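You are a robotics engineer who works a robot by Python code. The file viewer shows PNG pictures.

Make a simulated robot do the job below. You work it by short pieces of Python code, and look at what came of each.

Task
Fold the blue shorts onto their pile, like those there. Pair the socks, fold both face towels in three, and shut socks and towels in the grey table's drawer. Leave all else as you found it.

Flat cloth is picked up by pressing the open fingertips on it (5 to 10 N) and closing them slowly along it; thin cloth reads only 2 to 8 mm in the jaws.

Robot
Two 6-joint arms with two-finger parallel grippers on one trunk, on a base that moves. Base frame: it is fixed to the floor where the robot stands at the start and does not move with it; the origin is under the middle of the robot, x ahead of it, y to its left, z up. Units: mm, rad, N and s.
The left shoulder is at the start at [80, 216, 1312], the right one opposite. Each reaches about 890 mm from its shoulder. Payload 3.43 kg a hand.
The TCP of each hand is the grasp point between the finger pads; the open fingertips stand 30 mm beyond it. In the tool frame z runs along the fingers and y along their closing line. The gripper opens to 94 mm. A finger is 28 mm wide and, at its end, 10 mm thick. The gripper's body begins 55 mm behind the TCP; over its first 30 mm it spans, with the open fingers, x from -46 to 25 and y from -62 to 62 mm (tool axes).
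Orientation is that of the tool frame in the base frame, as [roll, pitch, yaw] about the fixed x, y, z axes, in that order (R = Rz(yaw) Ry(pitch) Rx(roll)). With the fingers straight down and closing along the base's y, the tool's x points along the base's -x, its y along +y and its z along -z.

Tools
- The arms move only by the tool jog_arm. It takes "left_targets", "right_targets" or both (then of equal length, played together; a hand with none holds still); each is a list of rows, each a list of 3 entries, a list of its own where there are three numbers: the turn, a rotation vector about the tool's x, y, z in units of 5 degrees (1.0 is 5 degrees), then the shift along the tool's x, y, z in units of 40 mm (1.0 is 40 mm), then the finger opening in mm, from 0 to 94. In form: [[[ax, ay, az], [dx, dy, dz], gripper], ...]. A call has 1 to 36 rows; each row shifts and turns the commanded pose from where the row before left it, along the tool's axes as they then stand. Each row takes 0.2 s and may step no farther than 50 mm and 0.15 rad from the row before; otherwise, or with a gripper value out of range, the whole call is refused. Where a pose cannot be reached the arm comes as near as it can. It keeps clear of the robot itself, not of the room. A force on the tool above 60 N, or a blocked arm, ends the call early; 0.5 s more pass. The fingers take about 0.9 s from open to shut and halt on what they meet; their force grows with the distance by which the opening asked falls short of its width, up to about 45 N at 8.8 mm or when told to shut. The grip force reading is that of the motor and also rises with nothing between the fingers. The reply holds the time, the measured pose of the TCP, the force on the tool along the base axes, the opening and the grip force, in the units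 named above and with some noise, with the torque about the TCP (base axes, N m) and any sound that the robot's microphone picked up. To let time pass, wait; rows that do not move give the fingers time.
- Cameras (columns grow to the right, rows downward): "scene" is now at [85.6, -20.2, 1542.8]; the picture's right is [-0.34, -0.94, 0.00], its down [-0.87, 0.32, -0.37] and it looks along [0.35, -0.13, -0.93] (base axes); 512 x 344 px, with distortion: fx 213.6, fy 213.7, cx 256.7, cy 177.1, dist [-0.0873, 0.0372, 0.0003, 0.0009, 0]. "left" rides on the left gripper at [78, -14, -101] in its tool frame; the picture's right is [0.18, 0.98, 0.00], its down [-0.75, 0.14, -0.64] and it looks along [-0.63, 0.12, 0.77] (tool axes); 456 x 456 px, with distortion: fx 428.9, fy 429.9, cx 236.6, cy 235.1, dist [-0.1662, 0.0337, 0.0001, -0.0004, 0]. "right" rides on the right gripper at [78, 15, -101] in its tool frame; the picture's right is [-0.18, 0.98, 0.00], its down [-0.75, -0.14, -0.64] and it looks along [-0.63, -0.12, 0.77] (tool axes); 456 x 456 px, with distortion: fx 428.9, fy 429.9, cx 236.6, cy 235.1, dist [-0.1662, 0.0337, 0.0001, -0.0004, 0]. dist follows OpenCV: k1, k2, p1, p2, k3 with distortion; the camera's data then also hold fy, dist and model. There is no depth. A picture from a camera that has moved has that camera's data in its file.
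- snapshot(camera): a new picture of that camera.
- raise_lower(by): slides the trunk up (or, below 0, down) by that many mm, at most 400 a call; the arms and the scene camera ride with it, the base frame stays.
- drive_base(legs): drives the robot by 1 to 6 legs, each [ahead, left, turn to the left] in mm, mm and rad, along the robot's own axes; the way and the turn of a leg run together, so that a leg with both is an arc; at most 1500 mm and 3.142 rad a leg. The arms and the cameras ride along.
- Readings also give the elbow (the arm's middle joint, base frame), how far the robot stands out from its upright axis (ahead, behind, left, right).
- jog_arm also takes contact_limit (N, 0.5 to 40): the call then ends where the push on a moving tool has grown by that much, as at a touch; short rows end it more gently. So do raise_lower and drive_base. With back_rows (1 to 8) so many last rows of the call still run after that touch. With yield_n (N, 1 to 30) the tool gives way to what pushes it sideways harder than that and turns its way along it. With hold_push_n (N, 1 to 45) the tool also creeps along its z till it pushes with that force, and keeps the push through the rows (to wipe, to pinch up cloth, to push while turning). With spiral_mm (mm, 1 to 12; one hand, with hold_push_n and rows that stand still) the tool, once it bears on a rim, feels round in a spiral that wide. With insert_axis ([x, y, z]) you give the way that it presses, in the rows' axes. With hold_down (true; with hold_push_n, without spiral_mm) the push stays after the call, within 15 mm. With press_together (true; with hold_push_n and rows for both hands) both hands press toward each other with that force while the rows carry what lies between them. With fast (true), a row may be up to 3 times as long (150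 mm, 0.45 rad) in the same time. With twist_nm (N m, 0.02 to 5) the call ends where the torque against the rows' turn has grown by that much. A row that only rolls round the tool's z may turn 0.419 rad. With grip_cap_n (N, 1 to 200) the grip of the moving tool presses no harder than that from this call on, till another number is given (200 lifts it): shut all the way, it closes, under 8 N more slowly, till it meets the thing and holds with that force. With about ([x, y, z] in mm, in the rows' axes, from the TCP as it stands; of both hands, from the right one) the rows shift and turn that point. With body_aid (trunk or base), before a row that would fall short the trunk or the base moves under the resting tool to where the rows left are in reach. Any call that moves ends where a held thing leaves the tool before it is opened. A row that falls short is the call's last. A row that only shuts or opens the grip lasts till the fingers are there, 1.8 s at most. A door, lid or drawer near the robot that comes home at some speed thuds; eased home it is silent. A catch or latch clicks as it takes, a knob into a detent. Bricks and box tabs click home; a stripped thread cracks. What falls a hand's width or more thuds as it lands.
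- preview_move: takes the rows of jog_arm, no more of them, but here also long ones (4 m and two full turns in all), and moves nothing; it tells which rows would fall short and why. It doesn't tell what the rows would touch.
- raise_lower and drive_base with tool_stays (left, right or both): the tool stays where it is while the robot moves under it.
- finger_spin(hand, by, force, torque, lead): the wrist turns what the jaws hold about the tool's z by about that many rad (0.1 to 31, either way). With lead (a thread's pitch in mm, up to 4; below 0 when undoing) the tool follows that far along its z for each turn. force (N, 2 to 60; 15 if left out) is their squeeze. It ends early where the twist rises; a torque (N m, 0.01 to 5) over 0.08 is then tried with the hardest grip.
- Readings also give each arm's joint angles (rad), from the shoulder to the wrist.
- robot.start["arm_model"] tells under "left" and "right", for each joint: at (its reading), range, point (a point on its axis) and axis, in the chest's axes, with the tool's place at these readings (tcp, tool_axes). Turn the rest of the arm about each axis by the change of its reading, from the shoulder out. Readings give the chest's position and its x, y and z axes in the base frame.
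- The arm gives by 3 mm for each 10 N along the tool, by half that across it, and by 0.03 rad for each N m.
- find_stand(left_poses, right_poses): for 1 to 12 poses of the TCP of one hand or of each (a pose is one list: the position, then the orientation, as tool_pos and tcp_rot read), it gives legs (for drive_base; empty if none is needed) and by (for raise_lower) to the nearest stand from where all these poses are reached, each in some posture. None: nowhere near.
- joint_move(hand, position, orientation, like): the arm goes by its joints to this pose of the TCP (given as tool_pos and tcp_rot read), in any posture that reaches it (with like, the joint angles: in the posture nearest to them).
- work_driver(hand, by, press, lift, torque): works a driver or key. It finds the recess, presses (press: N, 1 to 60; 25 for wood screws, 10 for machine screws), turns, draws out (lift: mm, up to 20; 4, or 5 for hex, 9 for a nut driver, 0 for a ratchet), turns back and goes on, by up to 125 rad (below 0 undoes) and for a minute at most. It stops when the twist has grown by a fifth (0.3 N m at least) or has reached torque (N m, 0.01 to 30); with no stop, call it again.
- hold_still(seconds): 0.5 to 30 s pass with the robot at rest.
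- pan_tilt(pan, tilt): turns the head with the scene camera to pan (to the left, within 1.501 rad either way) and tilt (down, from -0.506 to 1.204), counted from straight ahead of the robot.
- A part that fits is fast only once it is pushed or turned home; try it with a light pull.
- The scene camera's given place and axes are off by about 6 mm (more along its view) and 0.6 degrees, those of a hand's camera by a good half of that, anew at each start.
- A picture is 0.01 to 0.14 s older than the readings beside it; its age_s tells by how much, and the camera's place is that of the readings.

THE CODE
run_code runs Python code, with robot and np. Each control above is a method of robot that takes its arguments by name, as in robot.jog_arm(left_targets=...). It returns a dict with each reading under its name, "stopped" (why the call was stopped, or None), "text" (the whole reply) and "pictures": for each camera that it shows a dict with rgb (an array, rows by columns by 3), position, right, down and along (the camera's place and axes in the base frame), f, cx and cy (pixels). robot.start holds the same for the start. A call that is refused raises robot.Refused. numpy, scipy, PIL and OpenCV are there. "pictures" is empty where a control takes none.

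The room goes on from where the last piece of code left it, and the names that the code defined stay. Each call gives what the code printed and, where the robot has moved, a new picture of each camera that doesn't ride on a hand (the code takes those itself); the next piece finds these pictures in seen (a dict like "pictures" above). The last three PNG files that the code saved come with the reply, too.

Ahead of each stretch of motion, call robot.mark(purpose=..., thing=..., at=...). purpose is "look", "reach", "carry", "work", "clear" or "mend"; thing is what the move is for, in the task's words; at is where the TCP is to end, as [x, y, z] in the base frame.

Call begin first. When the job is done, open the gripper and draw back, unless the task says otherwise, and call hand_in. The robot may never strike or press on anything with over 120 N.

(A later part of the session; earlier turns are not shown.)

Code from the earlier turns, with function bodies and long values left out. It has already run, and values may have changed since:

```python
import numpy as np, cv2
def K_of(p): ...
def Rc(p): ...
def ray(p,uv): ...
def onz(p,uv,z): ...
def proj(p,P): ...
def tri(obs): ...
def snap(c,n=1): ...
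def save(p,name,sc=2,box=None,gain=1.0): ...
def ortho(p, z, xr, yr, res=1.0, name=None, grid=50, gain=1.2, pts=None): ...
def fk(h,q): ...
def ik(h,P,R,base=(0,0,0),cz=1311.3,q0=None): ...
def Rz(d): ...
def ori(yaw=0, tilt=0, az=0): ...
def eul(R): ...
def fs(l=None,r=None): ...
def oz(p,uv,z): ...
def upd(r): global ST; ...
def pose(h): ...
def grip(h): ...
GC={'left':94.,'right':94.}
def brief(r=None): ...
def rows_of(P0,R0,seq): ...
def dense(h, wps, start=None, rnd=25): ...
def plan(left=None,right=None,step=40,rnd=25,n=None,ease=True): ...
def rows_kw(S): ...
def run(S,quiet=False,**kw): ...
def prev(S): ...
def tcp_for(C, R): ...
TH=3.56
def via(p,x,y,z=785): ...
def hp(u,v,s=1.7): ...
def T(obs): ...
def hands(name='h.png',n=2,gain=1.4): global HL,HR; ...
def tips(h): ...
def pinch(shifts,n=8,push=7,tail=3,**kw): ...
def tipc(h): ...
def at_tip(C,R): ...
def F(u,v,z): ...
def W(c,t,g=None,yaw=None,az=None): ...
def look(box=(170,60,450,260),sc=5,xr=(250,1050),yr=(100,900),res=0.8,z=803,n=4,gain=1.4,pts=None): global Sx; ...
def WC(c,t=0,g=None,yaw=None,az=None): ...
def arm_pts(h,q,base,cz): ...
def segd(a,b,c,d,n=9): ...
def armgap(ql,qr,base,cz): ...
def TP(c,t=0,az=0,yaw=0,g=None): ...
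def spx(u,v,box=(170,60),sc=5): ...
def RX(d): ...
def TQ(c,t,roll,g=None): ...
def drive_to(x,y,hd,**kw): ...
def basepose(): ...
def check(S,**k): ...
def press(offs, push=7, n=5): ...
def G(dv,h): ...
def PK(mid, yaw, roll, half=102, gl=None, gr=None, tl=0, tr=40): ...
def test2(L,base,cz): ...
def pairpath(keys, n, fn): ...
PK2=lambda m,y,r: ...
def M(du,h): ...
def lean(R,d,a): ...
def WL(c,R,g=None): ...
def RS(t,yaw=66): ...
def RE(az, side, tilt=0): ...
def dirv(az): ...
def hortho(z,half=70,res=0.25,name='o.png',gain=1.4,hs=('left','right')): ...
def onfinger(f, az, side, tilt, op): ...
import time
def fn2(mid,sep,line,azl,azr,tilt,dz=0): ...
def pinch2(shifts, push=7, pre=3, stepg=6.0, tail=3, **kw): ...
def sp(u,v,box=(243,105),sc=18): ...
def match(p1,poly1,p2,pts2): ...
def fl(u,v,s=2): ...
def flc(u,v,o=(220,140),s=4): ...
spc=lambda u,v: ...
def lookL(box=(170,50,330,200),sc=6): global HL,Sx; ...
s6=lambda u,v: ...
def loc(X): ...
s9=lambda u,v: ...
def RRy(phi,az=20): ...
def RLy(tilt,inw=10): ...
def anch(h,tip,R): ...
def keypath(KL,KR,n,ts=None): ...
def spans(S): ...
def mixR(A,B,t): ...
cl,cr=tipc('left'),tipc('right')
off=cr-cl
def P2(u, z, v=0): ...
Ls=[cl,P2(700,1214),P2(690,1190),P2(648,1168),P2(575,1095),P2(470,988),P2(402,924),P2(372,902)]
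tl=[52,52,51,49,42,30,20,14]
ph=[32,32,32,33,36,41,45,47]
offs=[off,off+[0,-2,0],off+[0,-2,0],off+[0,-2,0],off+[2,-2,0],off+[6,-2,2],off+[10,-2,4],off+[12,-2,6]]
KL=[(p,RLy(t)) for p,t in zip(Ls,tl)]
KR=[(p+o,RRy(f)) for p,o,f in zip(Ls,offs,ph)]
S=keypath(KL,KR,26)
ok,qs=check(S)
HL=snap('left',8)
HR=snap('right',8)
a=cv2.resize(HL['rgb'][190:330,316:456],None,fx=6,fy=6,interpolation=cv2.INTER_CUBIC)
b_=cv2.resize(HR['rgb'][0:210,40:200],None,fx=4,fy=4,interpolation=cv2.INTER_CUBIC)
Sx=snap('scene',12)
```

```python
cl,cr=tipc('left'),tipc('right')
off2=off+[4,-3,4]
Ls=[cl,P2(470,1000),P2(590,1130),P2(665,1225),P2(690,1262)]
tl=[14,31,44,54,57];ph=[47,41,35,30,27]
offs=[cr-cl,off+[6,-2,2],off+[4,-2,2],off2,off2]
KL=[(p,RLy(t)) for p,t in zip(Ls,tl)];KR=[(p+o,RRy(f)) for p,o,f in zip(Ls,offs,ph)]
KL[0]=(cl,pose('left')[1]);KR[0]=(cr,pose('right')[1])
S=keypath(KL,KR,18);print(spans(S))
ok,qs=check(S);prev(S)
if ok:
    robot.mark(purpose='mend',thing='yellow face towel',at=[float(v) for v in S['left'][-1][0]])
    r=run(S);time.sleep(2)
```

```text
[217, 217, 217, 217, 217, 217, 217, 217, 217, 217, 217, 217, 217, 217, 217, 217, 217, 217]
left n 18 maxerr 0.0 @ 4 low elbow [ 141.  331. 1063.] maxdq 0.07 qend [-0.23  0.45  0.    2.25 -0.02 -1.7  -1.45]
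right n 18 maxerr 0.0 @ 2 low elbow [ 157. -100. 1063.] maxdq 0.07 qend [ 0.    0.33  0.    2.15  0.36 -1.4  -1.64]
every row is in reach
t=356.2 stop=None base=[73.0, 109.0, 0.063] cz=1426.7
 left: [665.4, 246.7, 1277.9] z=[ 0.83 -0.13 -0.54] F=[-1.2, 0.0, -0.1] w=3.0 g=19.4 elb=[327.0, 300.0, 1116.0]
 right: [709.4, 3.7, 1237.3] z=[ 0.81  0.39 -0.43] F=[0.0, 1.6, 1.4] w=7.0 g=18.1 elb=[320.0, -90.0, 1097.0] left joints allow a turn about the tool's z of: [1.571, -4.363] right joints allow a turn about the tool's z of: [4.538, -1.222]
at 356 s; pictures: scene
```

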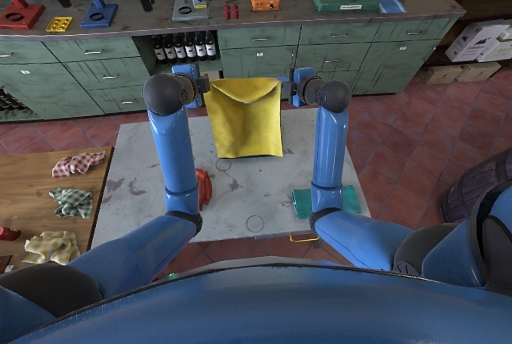

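```python
time.sleep(3)
Sx=snap('scene',1);save(Sx,'s.png',8,(185,70,305,190),gain=1.0)
hands(n=1,gain=1.0)
```

```text
at 360 s; pictures: s.png, h.png
```

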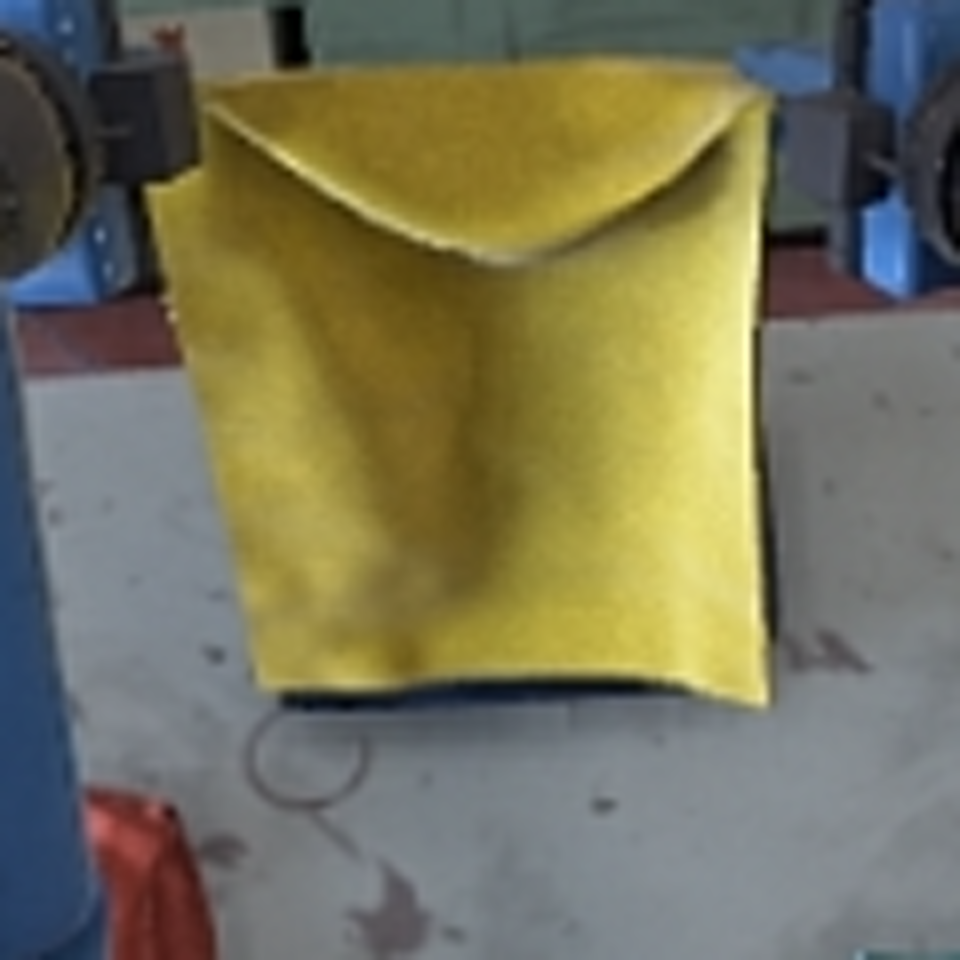

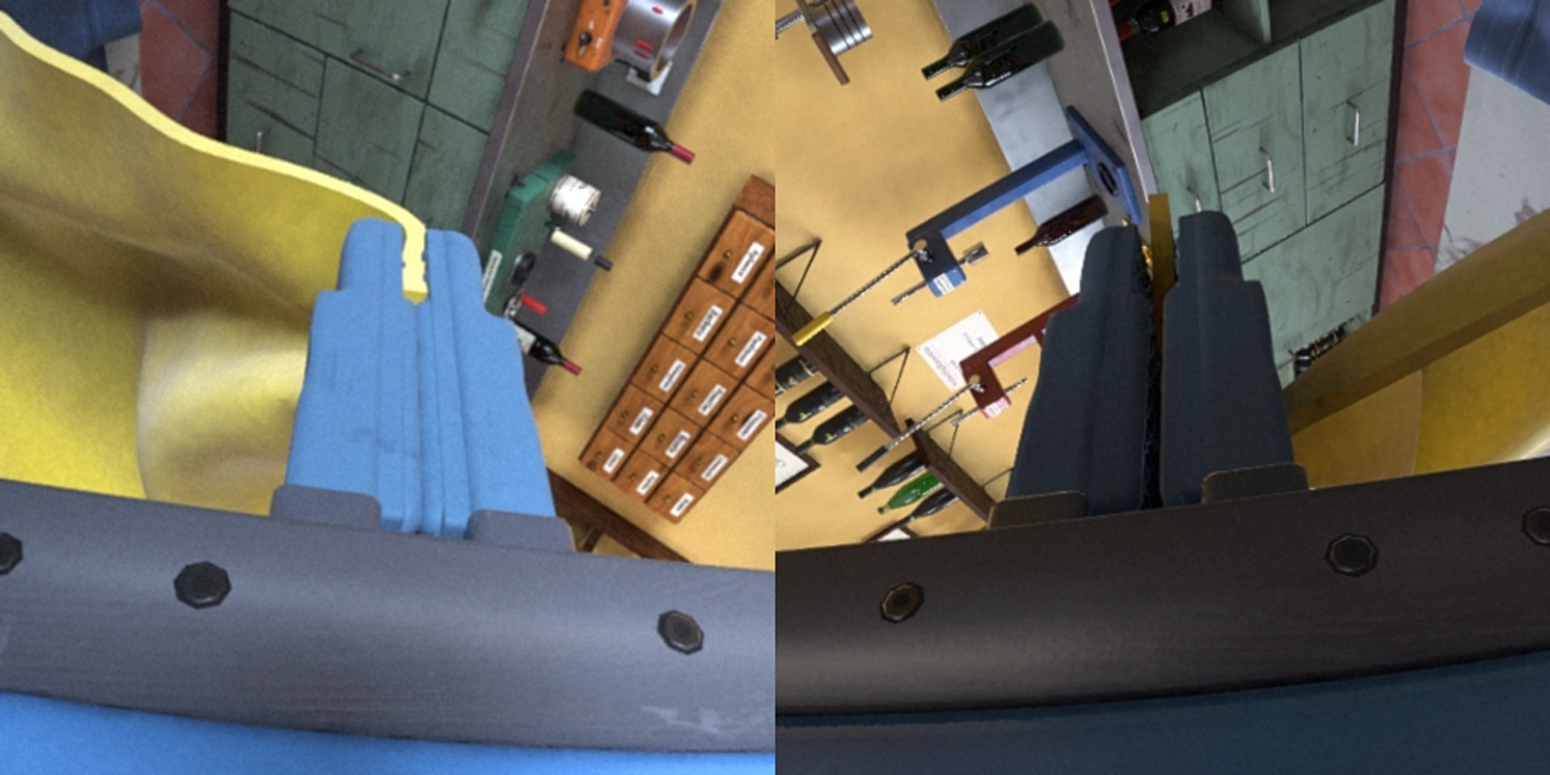

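```python
s8=lambda u,v: sp(u,v,(185,70),8)
for uv in [(258,690),(500,678),(768,708)]:
    print(uv,[np.round(onz(Sx,s8(*uv),z)[0]).tolist() for z in (801,830,860,890)])
print(tipc('left'),tipc('right'))
# width of the lower edge against its height
for z in (801,830,860,890): print(z,np.linalg.norm(onz(Sx,s8(258,690),z)-onz(Sx,s8(768,708),z)))
```

```text
(258, 690) [[729.0, 280.0, 801.0], [710.0, 275.0, 830.0], [691.0, 269.0, 860.0], [671.0, 263.0, 890.0]]
(500, 678) [[732.0, 135.0, 801.0], [713.0, 134.0, 830.0], [693.0, 134.0, 860.0], [674.0, 133.0, 890.0]]
(768, 708) [[705.0, -24.0, 801.0], [687.0, -19.0, 830.0], [668.0, -14.0, 860.0], [649.0, -10.0, 890.0]]
[ 690.43485597  242.90130293 1261.81193339] [ 733.72809167   15.54716009 1224.34667017]
801 305.0161837489679
830 294.7629446986375
860 284.1561456810542
890 273.54934666347106
at 360 s; pictures: none, as the robot has not moved
```

```python
cl,cr=tipc('left'),tipc('right')
Ls=[cl,P2(698,1230),P2(688,1208),P2(652,1196),P2(606,1165),P2(520,1080),P2(440,1000),P2(368,927)]
tl=[57,54,52,51,48,38,27,15];ph=[27,30,32,33,34,38,42,46]
offs=[cr-cl,off2,off2,off2,off2,off2+[2,0,0],off2+[5,0,1],off2+[8,0,2]]
KL=[(p,RLy(t)) for p,t in zip(Ls,tl)];KR=[(p+o,RRy(f)) for p,o,f in zip(Ls,offs,ph)]
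KL[0]=(cl,pose('left')[1]);KR[0]=(cr,pose('right')[1])
ts=np.array([0,.11,.19,.28,.40,.60,.80,1.0])
S=keypath(KL,KR,26,ts)
ok,qs=check(S);prev(S)
if ok:
    robot.mark(purpose='work',thing='yellow face towel',at=[float(v) for v in S['left'][-1][0]])
    r=run(S)
    look((170,110,340,260),5,(300,800),(-150,400),0.7,804,4,1.0)
    hands(gain=1.0);print(tipc('left'),tipc('right'))
```

```text
left n 26 maxerr 0.0 @ 12 low elbow [ 145.  330. 1063.] maxdq 0.06 qend [-0.47 -0.47  0.    2.36  0.04 -1.57 -1.12]
right n 26 maxerr 0.0 @ 24 low elbow [ 154. -100. 1063.] maxdq 0.07 qend [ 0.02 -0.7   0.    2.15  0.54 -0.76 -2.  ]
every row is in reach
t=367.7 stop=None base=[72.9, 109.0, 0.063] cz=1426.7
 left: [360.3, 228.6, 955.9] z=[ 0.27 -0.15 -0.95] F=[-1.9, 1.6, 0.6] w=3.0 g=19.2 elb=[18.0, 383.0, 1087.0]
 right: [400.1, -15.0, 911.4] z=[ 0.64  0.38 -0.67] F=[0.5, 0.5, 1.6] w=7.0 g=18.7 elb=[-40.0, -114.0, 1127.0] left joints allow a turn about the tool's z of: [1.745, -4.014] right joints allow a turn about the tool's z of: [4.887, -1.047]
[368.27998374 224.14341108 927.326259  ] [419.18036433  -3.7406747  891.172116  ]
at 368 s; pictures: scene, s.png, o.png, h.png
```

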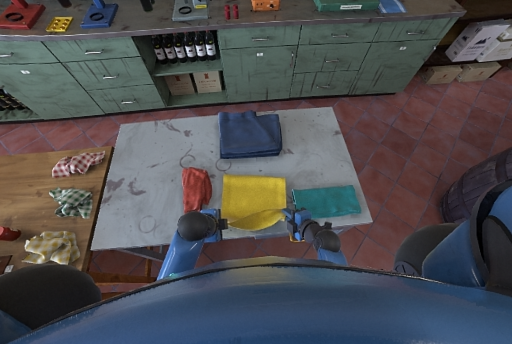

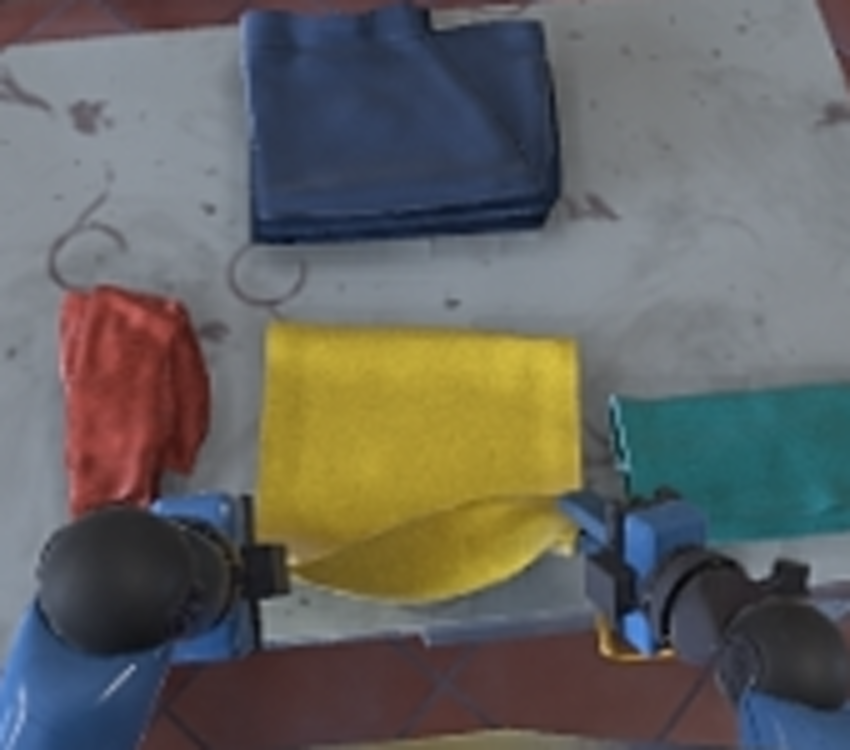

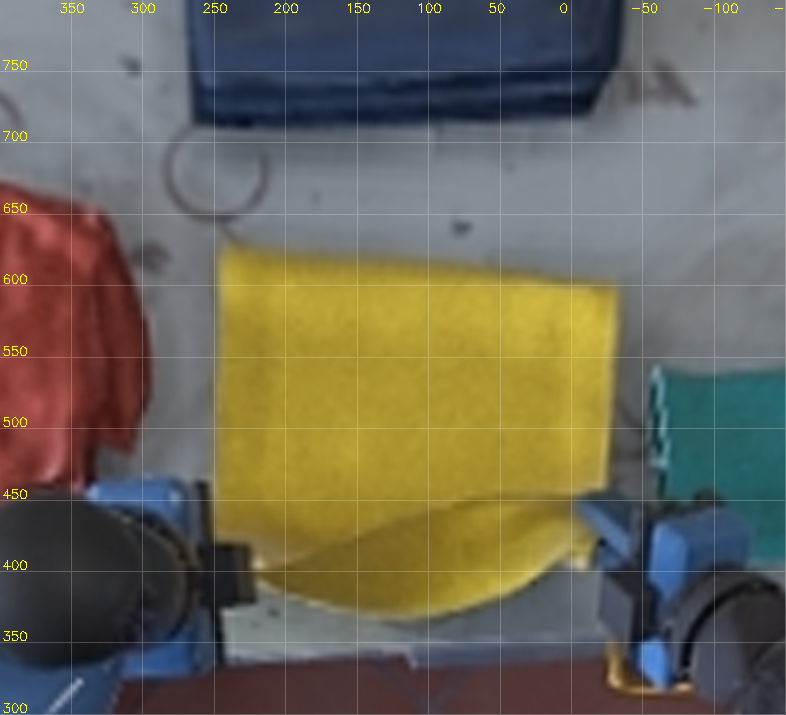

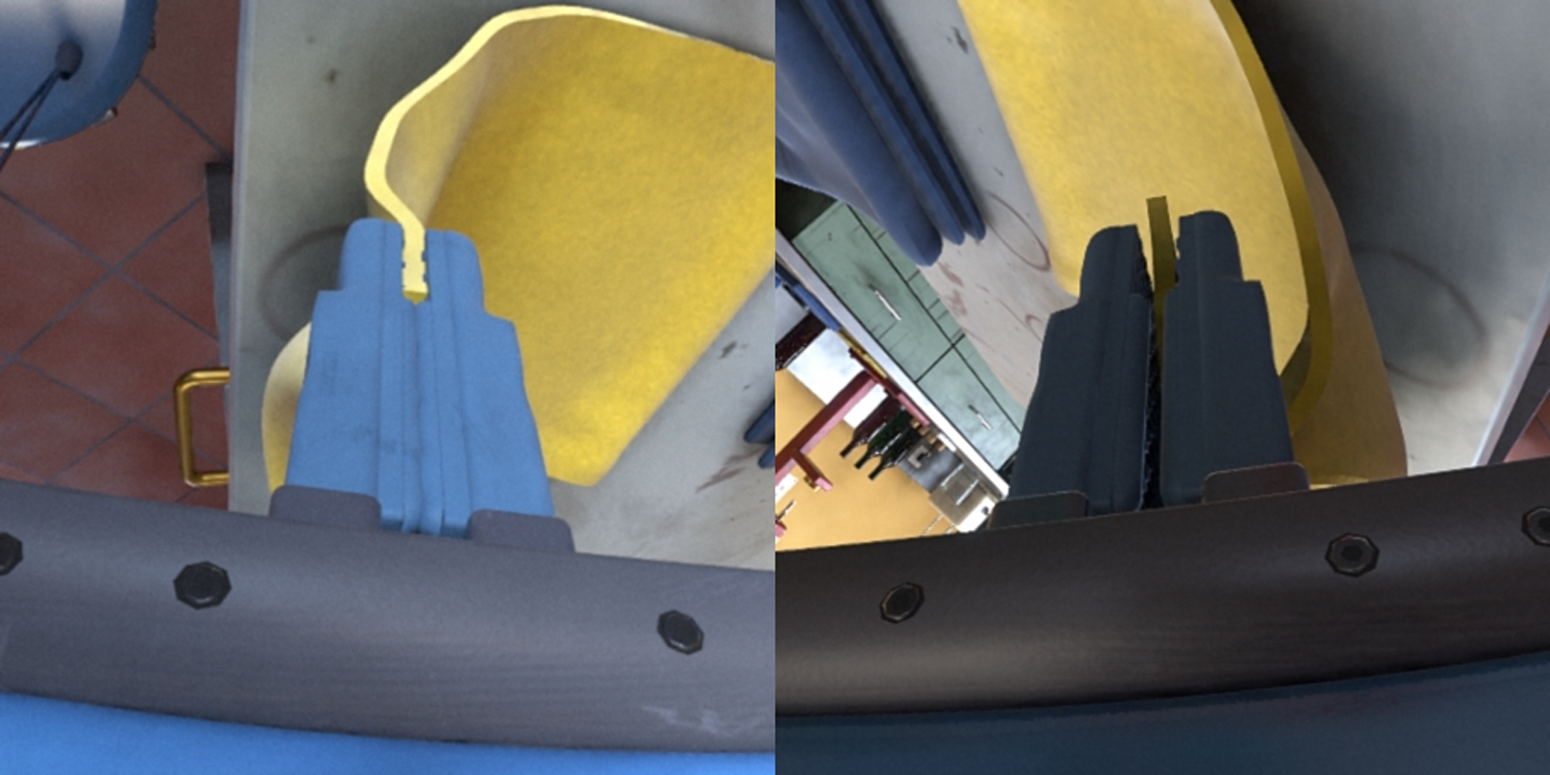

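```python
HL=snap('left',8);HR=snap('right',8);Sx=snap('scene',12)
a=cv2.resize(HL['rgb'][160:300,316:456],None,fx=6,fy=6,interpolation=cv2.INTER_CUBIC)
b_=cv2.resize(HR['rgb'][0:210,60:220],None,fx=4,fy=4,interpolation=cv2.INTER_CUBIC)
cv2.imwrite('h.png',np.hstack([a,b_]).clip(0,255).astype(np.uint8)[:,:,::-1])
save(Sx,'s.png',12,(212,162,296,238),gain=1.0)
s5=lambda u,v: sp(u,v,(170,110),5)
T([(HL,hp(598,484)),(Sx,s5(578,339))])
T([(HR,hp(1062-775,292)),(Sx,s5(268,320))])
# reference: the teal towel's and pile's corners, stains on the table
T([(HL,hp(729,349)),(Sx,s5(452,303))]);T([(HR,hp(960-775,40)),(Sx,s5(452,303))])
for uv in [(700,352),(770,275),(640,430)]:
    print([np.round(onz(HL,hp(*uv),z)[0]).tolist() for z in (805,812,820)])
for uv in [(965,10),(1010,150),(1050,260)]:
    print([np.round(onz(HR,hp(uv[0]-775,uv[1]),z)[0]).tolist() for z in (805,812,820)])
for uv in [(300,322),(380,326),(450,330),(520,336)]:
    print([np.round(onz(Sx,s5(*uv),z)[0]).tolist() for z in (805,812,820)])
```

```text
[593.5 -30.6 822.1] [3. 3.]
[622.8 243.6 817.7] [0.5 0.5]
[643.3  78.2 802.1] [1.6 1.6]
[646.   74.8 799.9] [3.4 3.4]
[[620.0, 79.0, 805.0], [611.0, 86.0, 812.0], [601.0, 94.0, 820.0]]
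[[630.0, 139.0, 805.0], [620.0, 145.0, 812.0], [610.0, 151.0, 820.0]]
[[620.0, 4.0, 805.0], [611.0, 14.0, 812.0], [600.0, 25.0, 820.0]]
[[625.0, 46.0, 805.0], [611.0, 38.0, 812.0], [596.0, 29.0, 820.0]]
[[637.0, 137.0, 805.0], [623.0, 125.0, 812.0], [607.0, 110.0, 820.0]]
[[647.0, 240.0, 805.0], [632.0, 223.0, 812.0], [616.0, 203.0, 820.0]]
[[626.0, 217.0, 805.0], [622.0, 216.0, 812.0], [618.0, 215.0, 820.0]]
[[619.0, 144.0, 805.0], [615.0, 143.0, 812.0], [611.0, 143.0, 820.0]]
[[613.0, 80.0, 805.0], [609.0, 81.0, 812.0], [605.0, 81.0, 820.0]]
[[604.0, 18.0, 805.0], [601.0, 18.0, 812.0], [596.0, 19.0, 820.0]]
at 368 s; pictures: h.png, s.png
```

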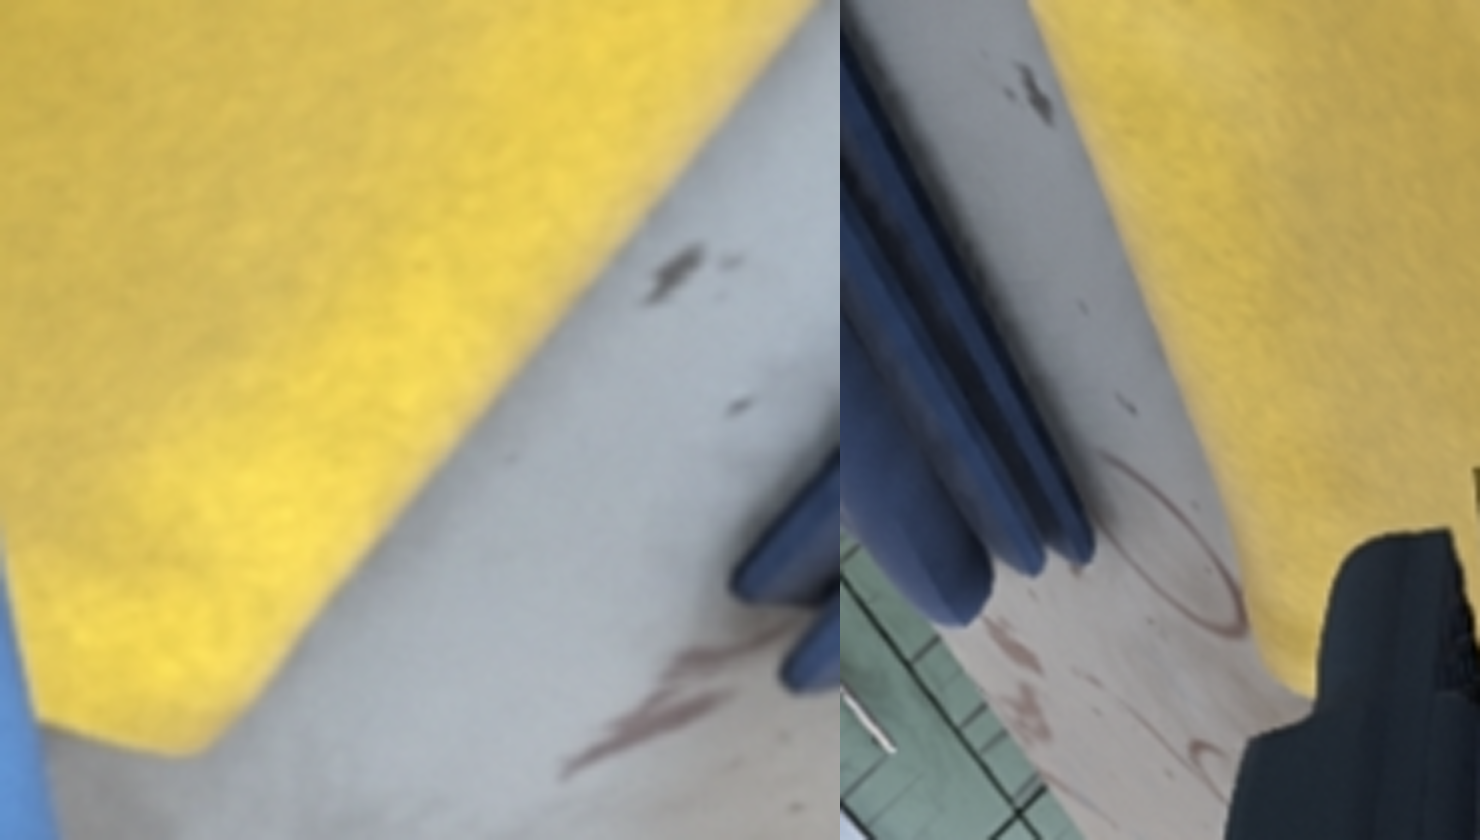

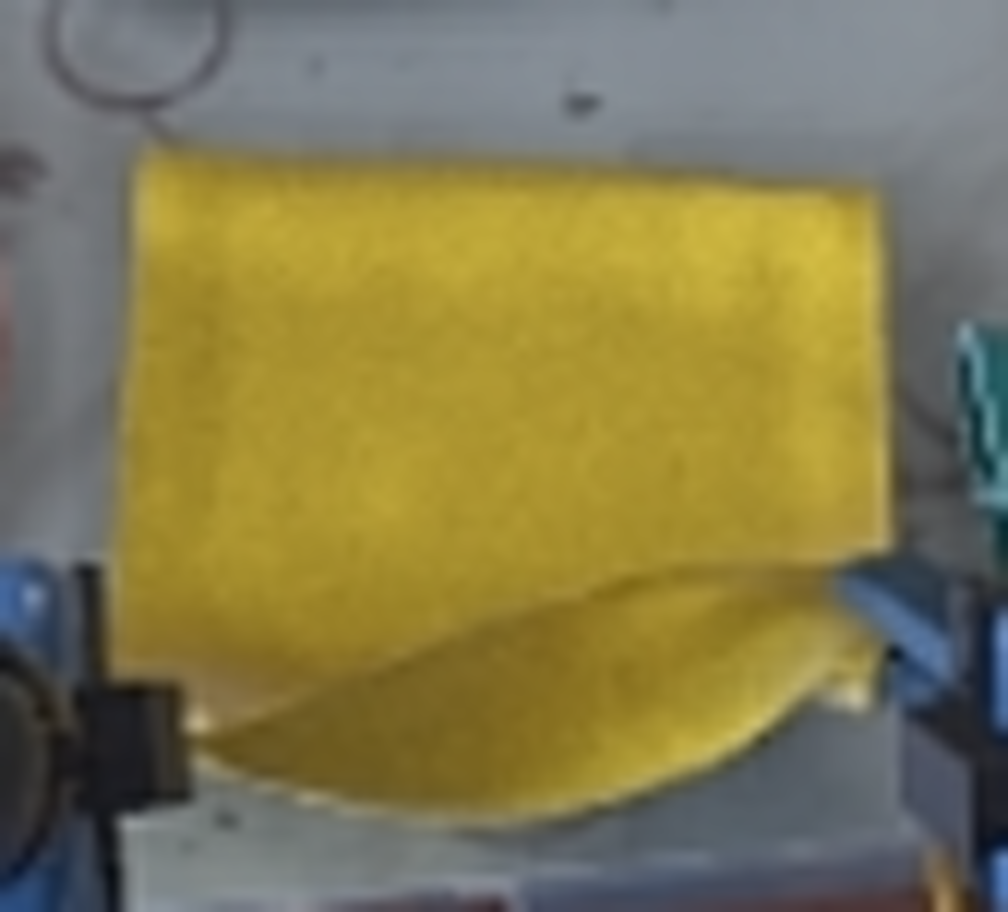

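```python
cl,cr=tipc('left'),tipc('right')
def RLa(tilt,inw=8,az=0): return Rz(az-TH)@RLy(tilt,inw)
def RRa(phi,az=0): return Rz(az-TH)@RRy(phi)
KL=[(cl,pose('left')[1]),([392,228,903],RLa(4,9,1)),([432,231,862],RLa(-10,8)),([466,233,830],RLa(-22,8))]
KR=[(cr,pose('right')[1]),([424,-3,878],RRa(41,1)),([432,-3,862],RRa(35)),([442,-3,850],RRa(30))]
S=keypath(KL,KR,9);print(spans(S))
ok,qs=check(S);prev(S)
```

```text
[217, 216, 214, 212, 211, 211, 212, 214, 215]
left n 9 maxerr 0.0 @ 7 low elbow [ 136.  332. 1063.] maxdq 0.16 qend [-0.22  0.18  0.    1.41  0.21 -1.94 -1.35]
right n 9 maxerr 0.0 @ 7 low elbow [ -23. -135. 1117.] maxdq 0.19 qend [-0.12 -0.66  0.    1.83  1.08 -0.21 -2.54]
every row is in reach
at 368 s; pictures: scene
```

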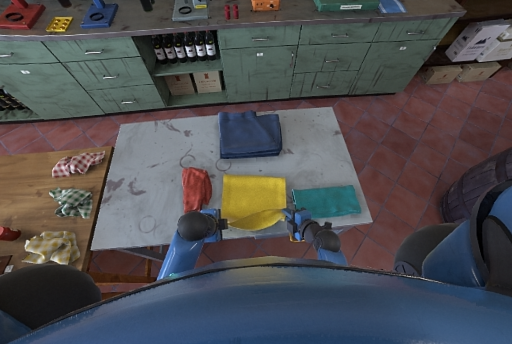

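```python
KL=[(cl,pose('left')[1]),([375,227,897],RLa(6,9,1)),([420,230,864],RLa(-8,8)),([464,233,830],RLa(-20,8))]
KR=[(cr,pose('right')[1]),([417,-4,868],RRa(42,1)),([428,-3,855],RRa(37)),([442,-3,846],RRa(33))]
S=keypath(KL,KR,10);print(spans(S))
ok,qs=check(S)
if ok:
    robot.mark(purpose='work',thing='yellow face towel',at=[float(v) for v in S['left'][-1][0]])
    r=run(S)
    look((190,150,320,260),7,(300,700),(-100,320),0.5,808,4,1.0)
    hands(gain=1.0);print(tipc('left'),tipc('right'))
```

```text
[218, 218, 216, 214, 212, 211, 211, 212, 214, 215]
left n 10 maxerr 0.0 @ 8 low elbow [ 137.  332. 1063.] maxdq 0.14 qend [-0.22  0.15  0.    1.46  0.21 -1.92 -1.35]
right n 10 maxerr 0.0 @ 9 low elbow [ -21. -132. 1116.] maxdq 0.1 qend [-0.11 -0.65  0.    1.85  0.86 -0.27 -2.31]
t=370.3 stop=None base=[73.0, 109.0, 0.063] cz=1426.7
 left: [473.8, 236.1, 857.6] z=[-0.34 -0.14 -0.93] F=[-2.1, 1.7, 1.0] w=3.0 g=19.8 elb=[229.0, 316.0, 1074.0]
 right: [417.9, -13.7, 861.5] z=[ 0.78  0.35 -0.52] F=[0.0, 1.4, 0.4] w=7.0 g=18.7 elb=[-22.0, -129.0, 1116.0] left joints allow a turn about the tool's z of: [1.571, -4.363] right joints allow a turn about the tool's z of: [5.411, -0.698]
[463.55042812 231.93309593 829.71482138] [441.3985615   -3.28802917 846.02716991]
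at 370 s; pictures: scene, s.png, o.png, h.png
```

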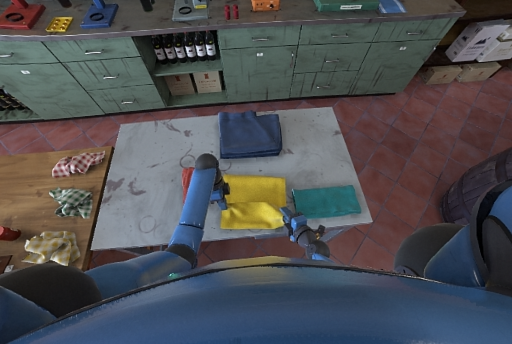

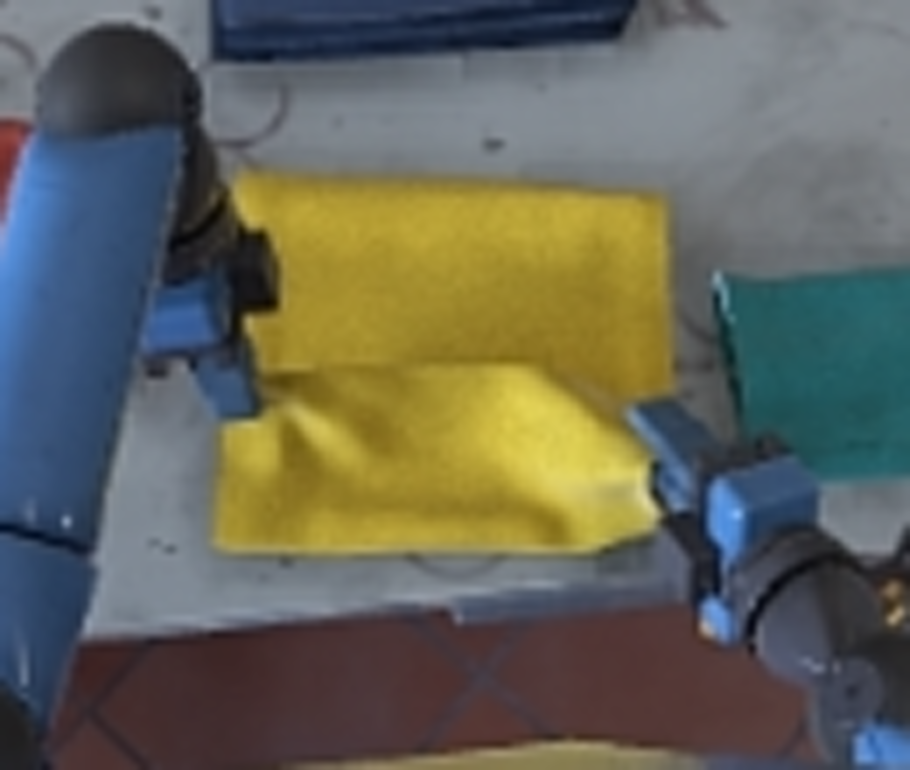

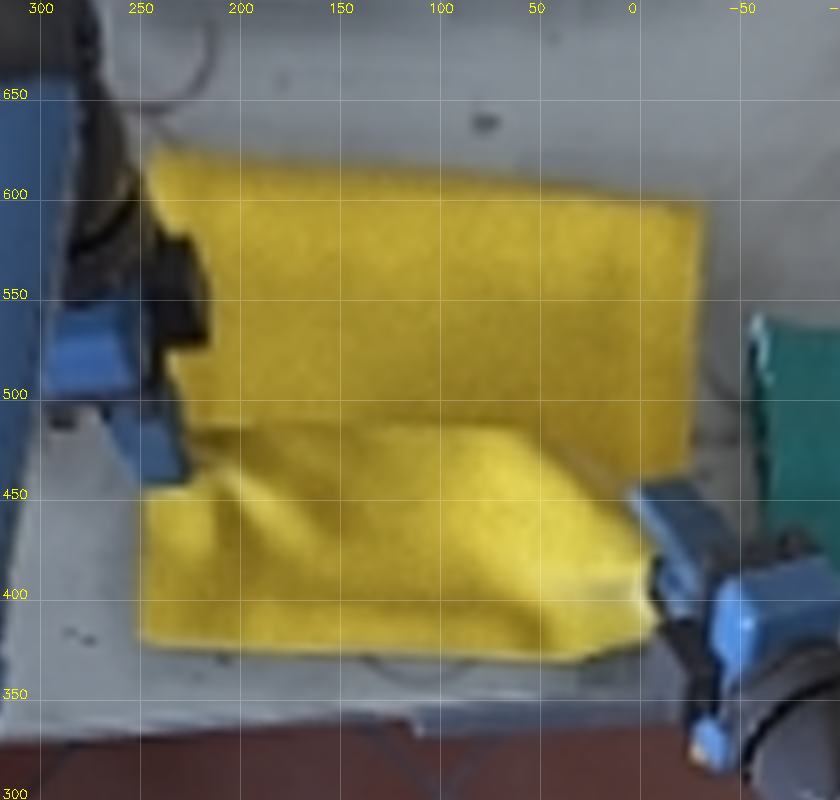

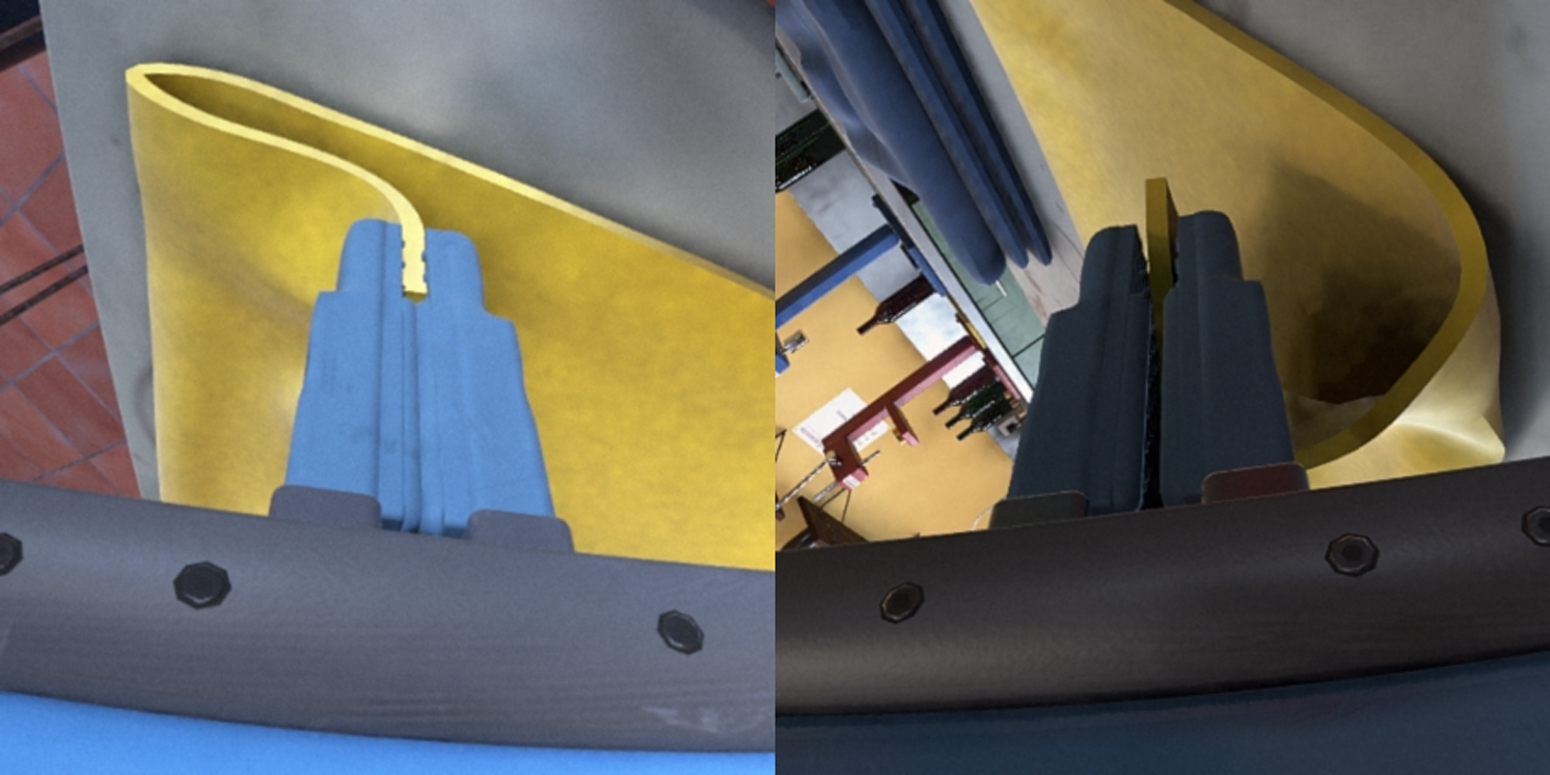

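```python
cl,cr=tipc('left'),tipc('right');Rl0,Rr0=pose('left')[1],pose('right')[1]
RLf,RRf=RE(-4,'left'),RE(-4,'right')
S1={'left':[WL(cl+[2,0,1],Rl0,18),WL(cl+[6,1,4],Rl0,26),WL(cl+[11,2,10],mixR(Rl0,RLf,.1),32),WL(cl+[16,3,18],mixR(Rl0,RLf,.2),36),WL(cl+[22,3,27],mixR(Rl0,RLf,.3),40),WL(cl+[30,3,35],mixR(Rl0,RLf,.4),44)],
    'right':[WL(cr+[3,-1,0],Rr0,20),WL(cr+[9,-5,0],Rr0,26),WL(cr+[18,-14,0],Rr0,28),WL(cr+[27,-28,1],Rr0,28),WL(cr+[35,-44,5],Rr0,28),WL(cr+[44,-58,14],mixR(Rr0,RRf,.08),30)]}
def cont(S1,KL,KR,n,g):
    # go on from the end of S1 through tip keys
    K={h:[(S1[h][-1][0]+30*S1[h][-1][1][:,2],S1[h][-1][1])]+k for h,k in(('left',KL),('right',KR))}
    S2=keypath(K['left'],K['right'],n)
    return {h:S1[h]+[(P,R,S1[h][-1][2]+(g-S1[h][-1][2])*(i+1)/n) for i,(P,R,_) in enumerate(S2[h])] for h in S1}
S=cont(S1,[([540,232,872],mixR(Rl0,RLf,.8)),([580,228,865],RLf)],[([520,-50,885],mixR(Rr0,RRf,.55)),([560,-12,865],RRf)],11,52)
ok,qs=check(S);prev(S)
if ok:
    robot.mark(purpose='clear',thing='yellow face towel',at=[float(v) for v in S['left'][-1][0]])
    r=run(S)
    look((190,150,320,260),7,(300,700),(-100,320),0.5,810,4,1.0)
    hands(gain=1.0);print(tipc('left'),tipc('right'))
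```

```text
left n 17 maxerr 0.0 @ 6 low elbow [ 228.  315. 1074.] maxdq 0.04 qend [-0.29  0.27  0.    1.45  0.   -1.73 -1.41]
right n 17 maxerr 0.0 @ 12 low elbow [ 179.  -97. 1063.] maxdq 0.27 qend [-0.16  0.13  0.    1.64 -0.   -1.77 -1.28]
right hand would fall short: row 6 (row 6: the arm would meet the robot's body; short by 14.0 mm and 0.052 rad; another posture of the arm reaches the last pose; with body_aid the robot looks for a place from which the rows are in reach)
t=372.1 stop=None base=[72.9, 109.0, 0.063] cz=1426.7
 left: [499.5, 237.1, 894.5] z=[-0.21 -0.08 -0.97] F=[0.0, 1.5, 2.8] w=43.7 g=0.0 elb=[229.0, 314.0, 1074.0]
 right: [455.2, -59.7, 869.8] z=[ 0.78  0.34 -0.53] F=[1.1, 1.2, 0.9] w=31.0 g=0.1 elb=[8.0, -63.0, 1101.0] right hand out of reach, approached as far as the arm can: row 6 (row 6: the arm would meet the robot's body; short by 14.0 mm and 0.052 rad) left joints allow a turn about the tool's z of: [1.571, -4.363] right joints allow a turn about the tool's z of: [0.0, -0.349]
[493.18803064 234.72780505 865.26762524] [478.51318186 -49.5994368  853.8477533 ]
at 372 s; pictures: scene, s.png, o.png, h.png
```

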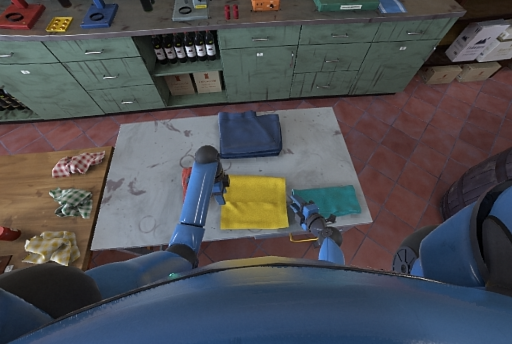

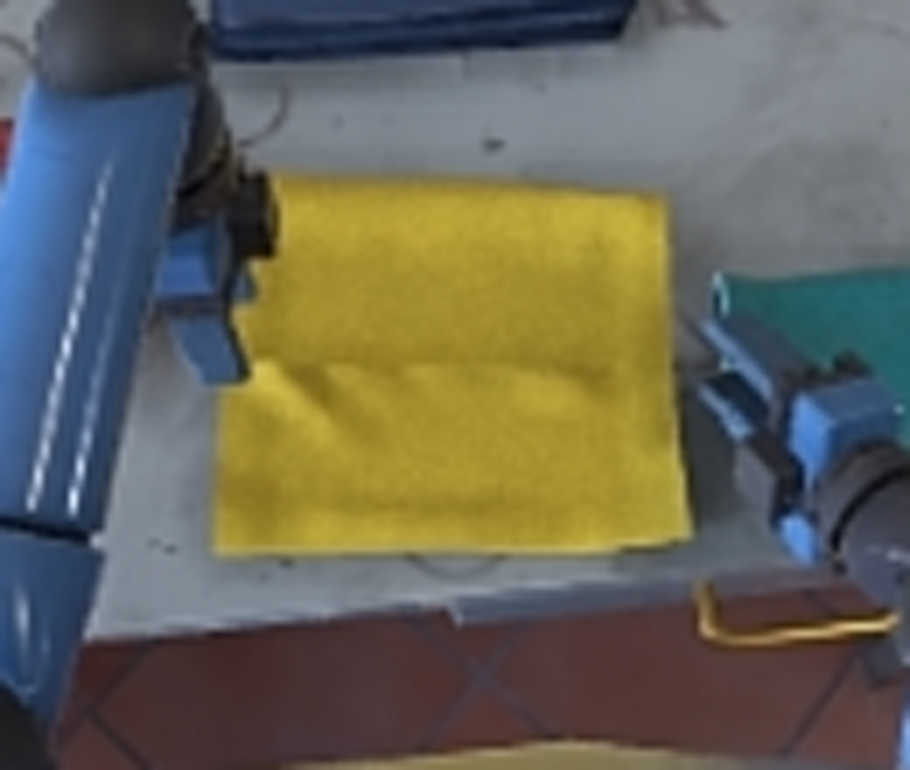

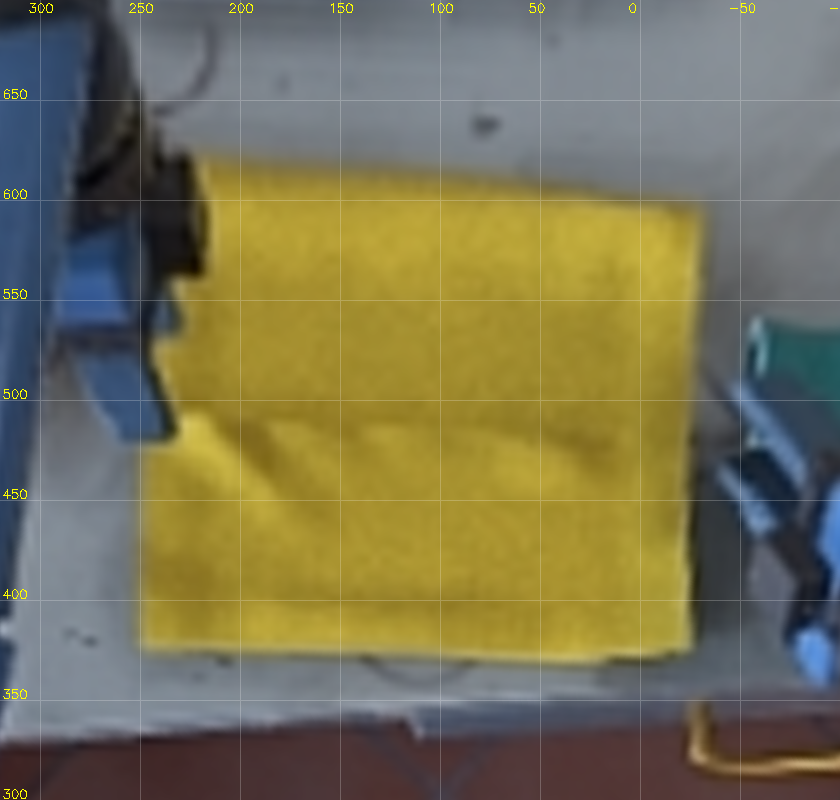

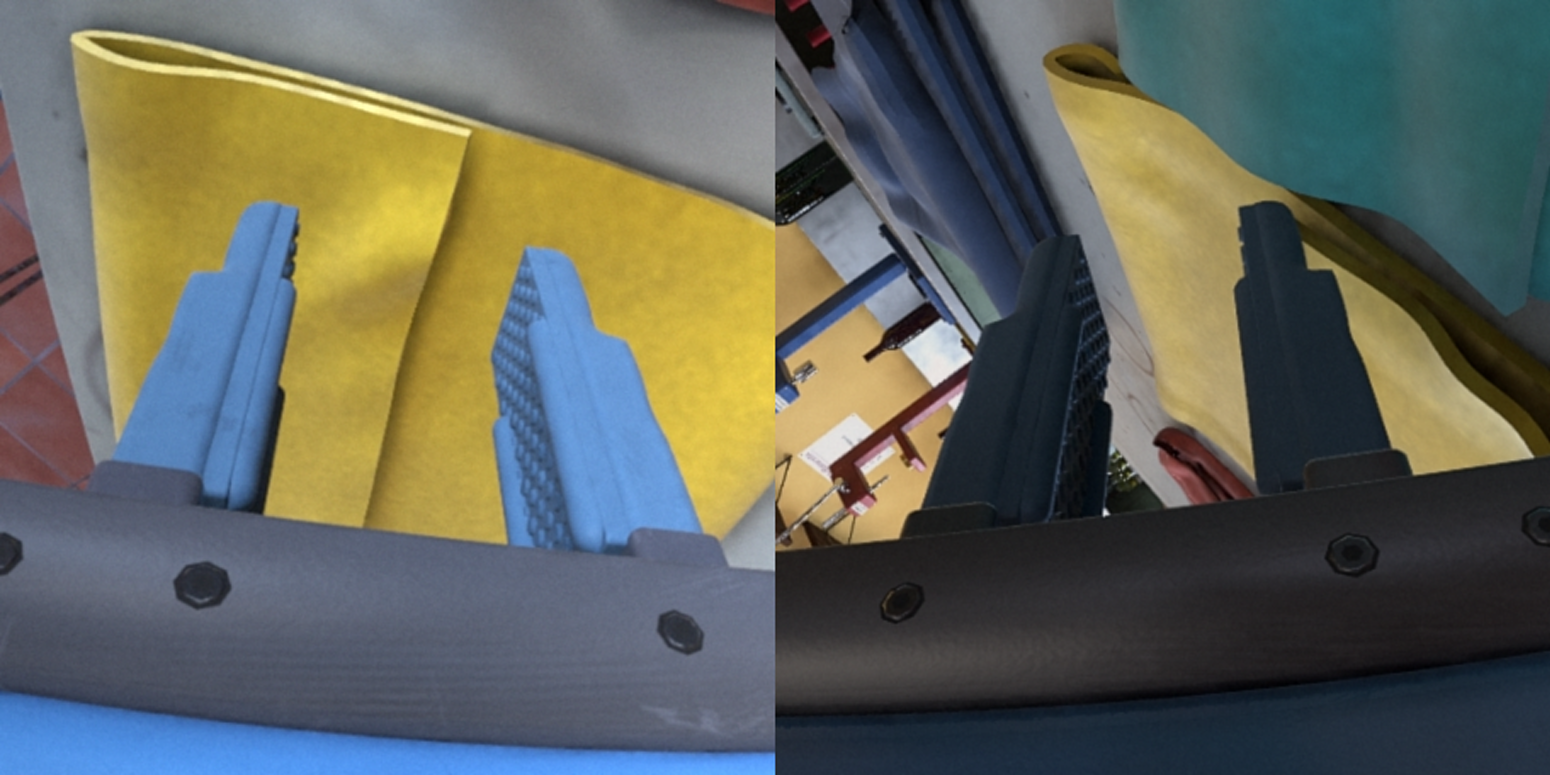

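```python
cl,cr=tipc('left'),tipc('right');Rl0,Rr0=pose('left')[1],pose('right')[1]
GC['left']=44;GC['right']=31
def ok_prev(S):
    t=robot.preview_move(**{k:v[:36] for k,v in rows_kw(S).items()})['text'];print(t[:400]);return t.startswith('every row')
S=keypath([(cl,Rl0),([545,232,870],mixR(Rl0,RLf,.6)),([585,228,860],RLf)],[(cr,Rr0),([525,-36,880],mixR(Rr0,RRf,.5)),([562,-12,860],RRf)],11)
for h in S: S[h]=[(P,R,GC[h]+(52-GC[h])*(i+1)/11) for i,(P,R,_) in enumerate(S[h])]
ok,qs=check(S)
if ok and ok_prev(S):
    robot.mark(purpose='reach',thing='yellow face towel',at=[float(v) for v in S['left'][-1][0]])
    r=run(S)
    look((190,150,320,260),7,(300,700),(-100,320),0.5,810,4,1.0)
    hands(gain=1.0);hortho(808,half=100,res=0.33,gain=1.1);print(tipc('left'),tipc('right'))
```

```text
left n 11 maxerr 0.0 @ 10 low elbow [ 232.  313. 1075.] maxdq 0.03 qend [-0.29  0.29  0.    1.42  0.   -1.7  -1.41]
right n 11 maxerr 0.0 @ 2 low elbow [ 174.  -98. 1063.] maxdq 0.33 qend [-0.16  0.14  0.    1.62 -0.   -1.76 -1.28]
every row is in reach
t=374.7 stop=None base=[73.0, 109.0, 0.063] cz=1426.7
 left: [585.4, 228.2, 889.6] z=[ 0. -0. -1.] F=[-0.5, 2.8, 0.7] w=50.7 g=0.1 elb=[273.0, 300.0, 1089.0]
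 right: [562.6, -11.4, 889.1] z=[-0.01  0.   -1.  ] F=[-0.8, 0.9, -0.5] w=52.0 g=0.1 elb=[252.0, -80.0, 1074.0] left joints allow a turn about the tool's z of: [1.571, -4.363] right joints allow a turn about the tool's z of: [4.189, -1.571]
[585.44766982 228.1967632  859.60003805] [562.28705397 -11.31848636 859.10174305]
at 375 s; pictures: scene, s.png, h.png, o.png
```

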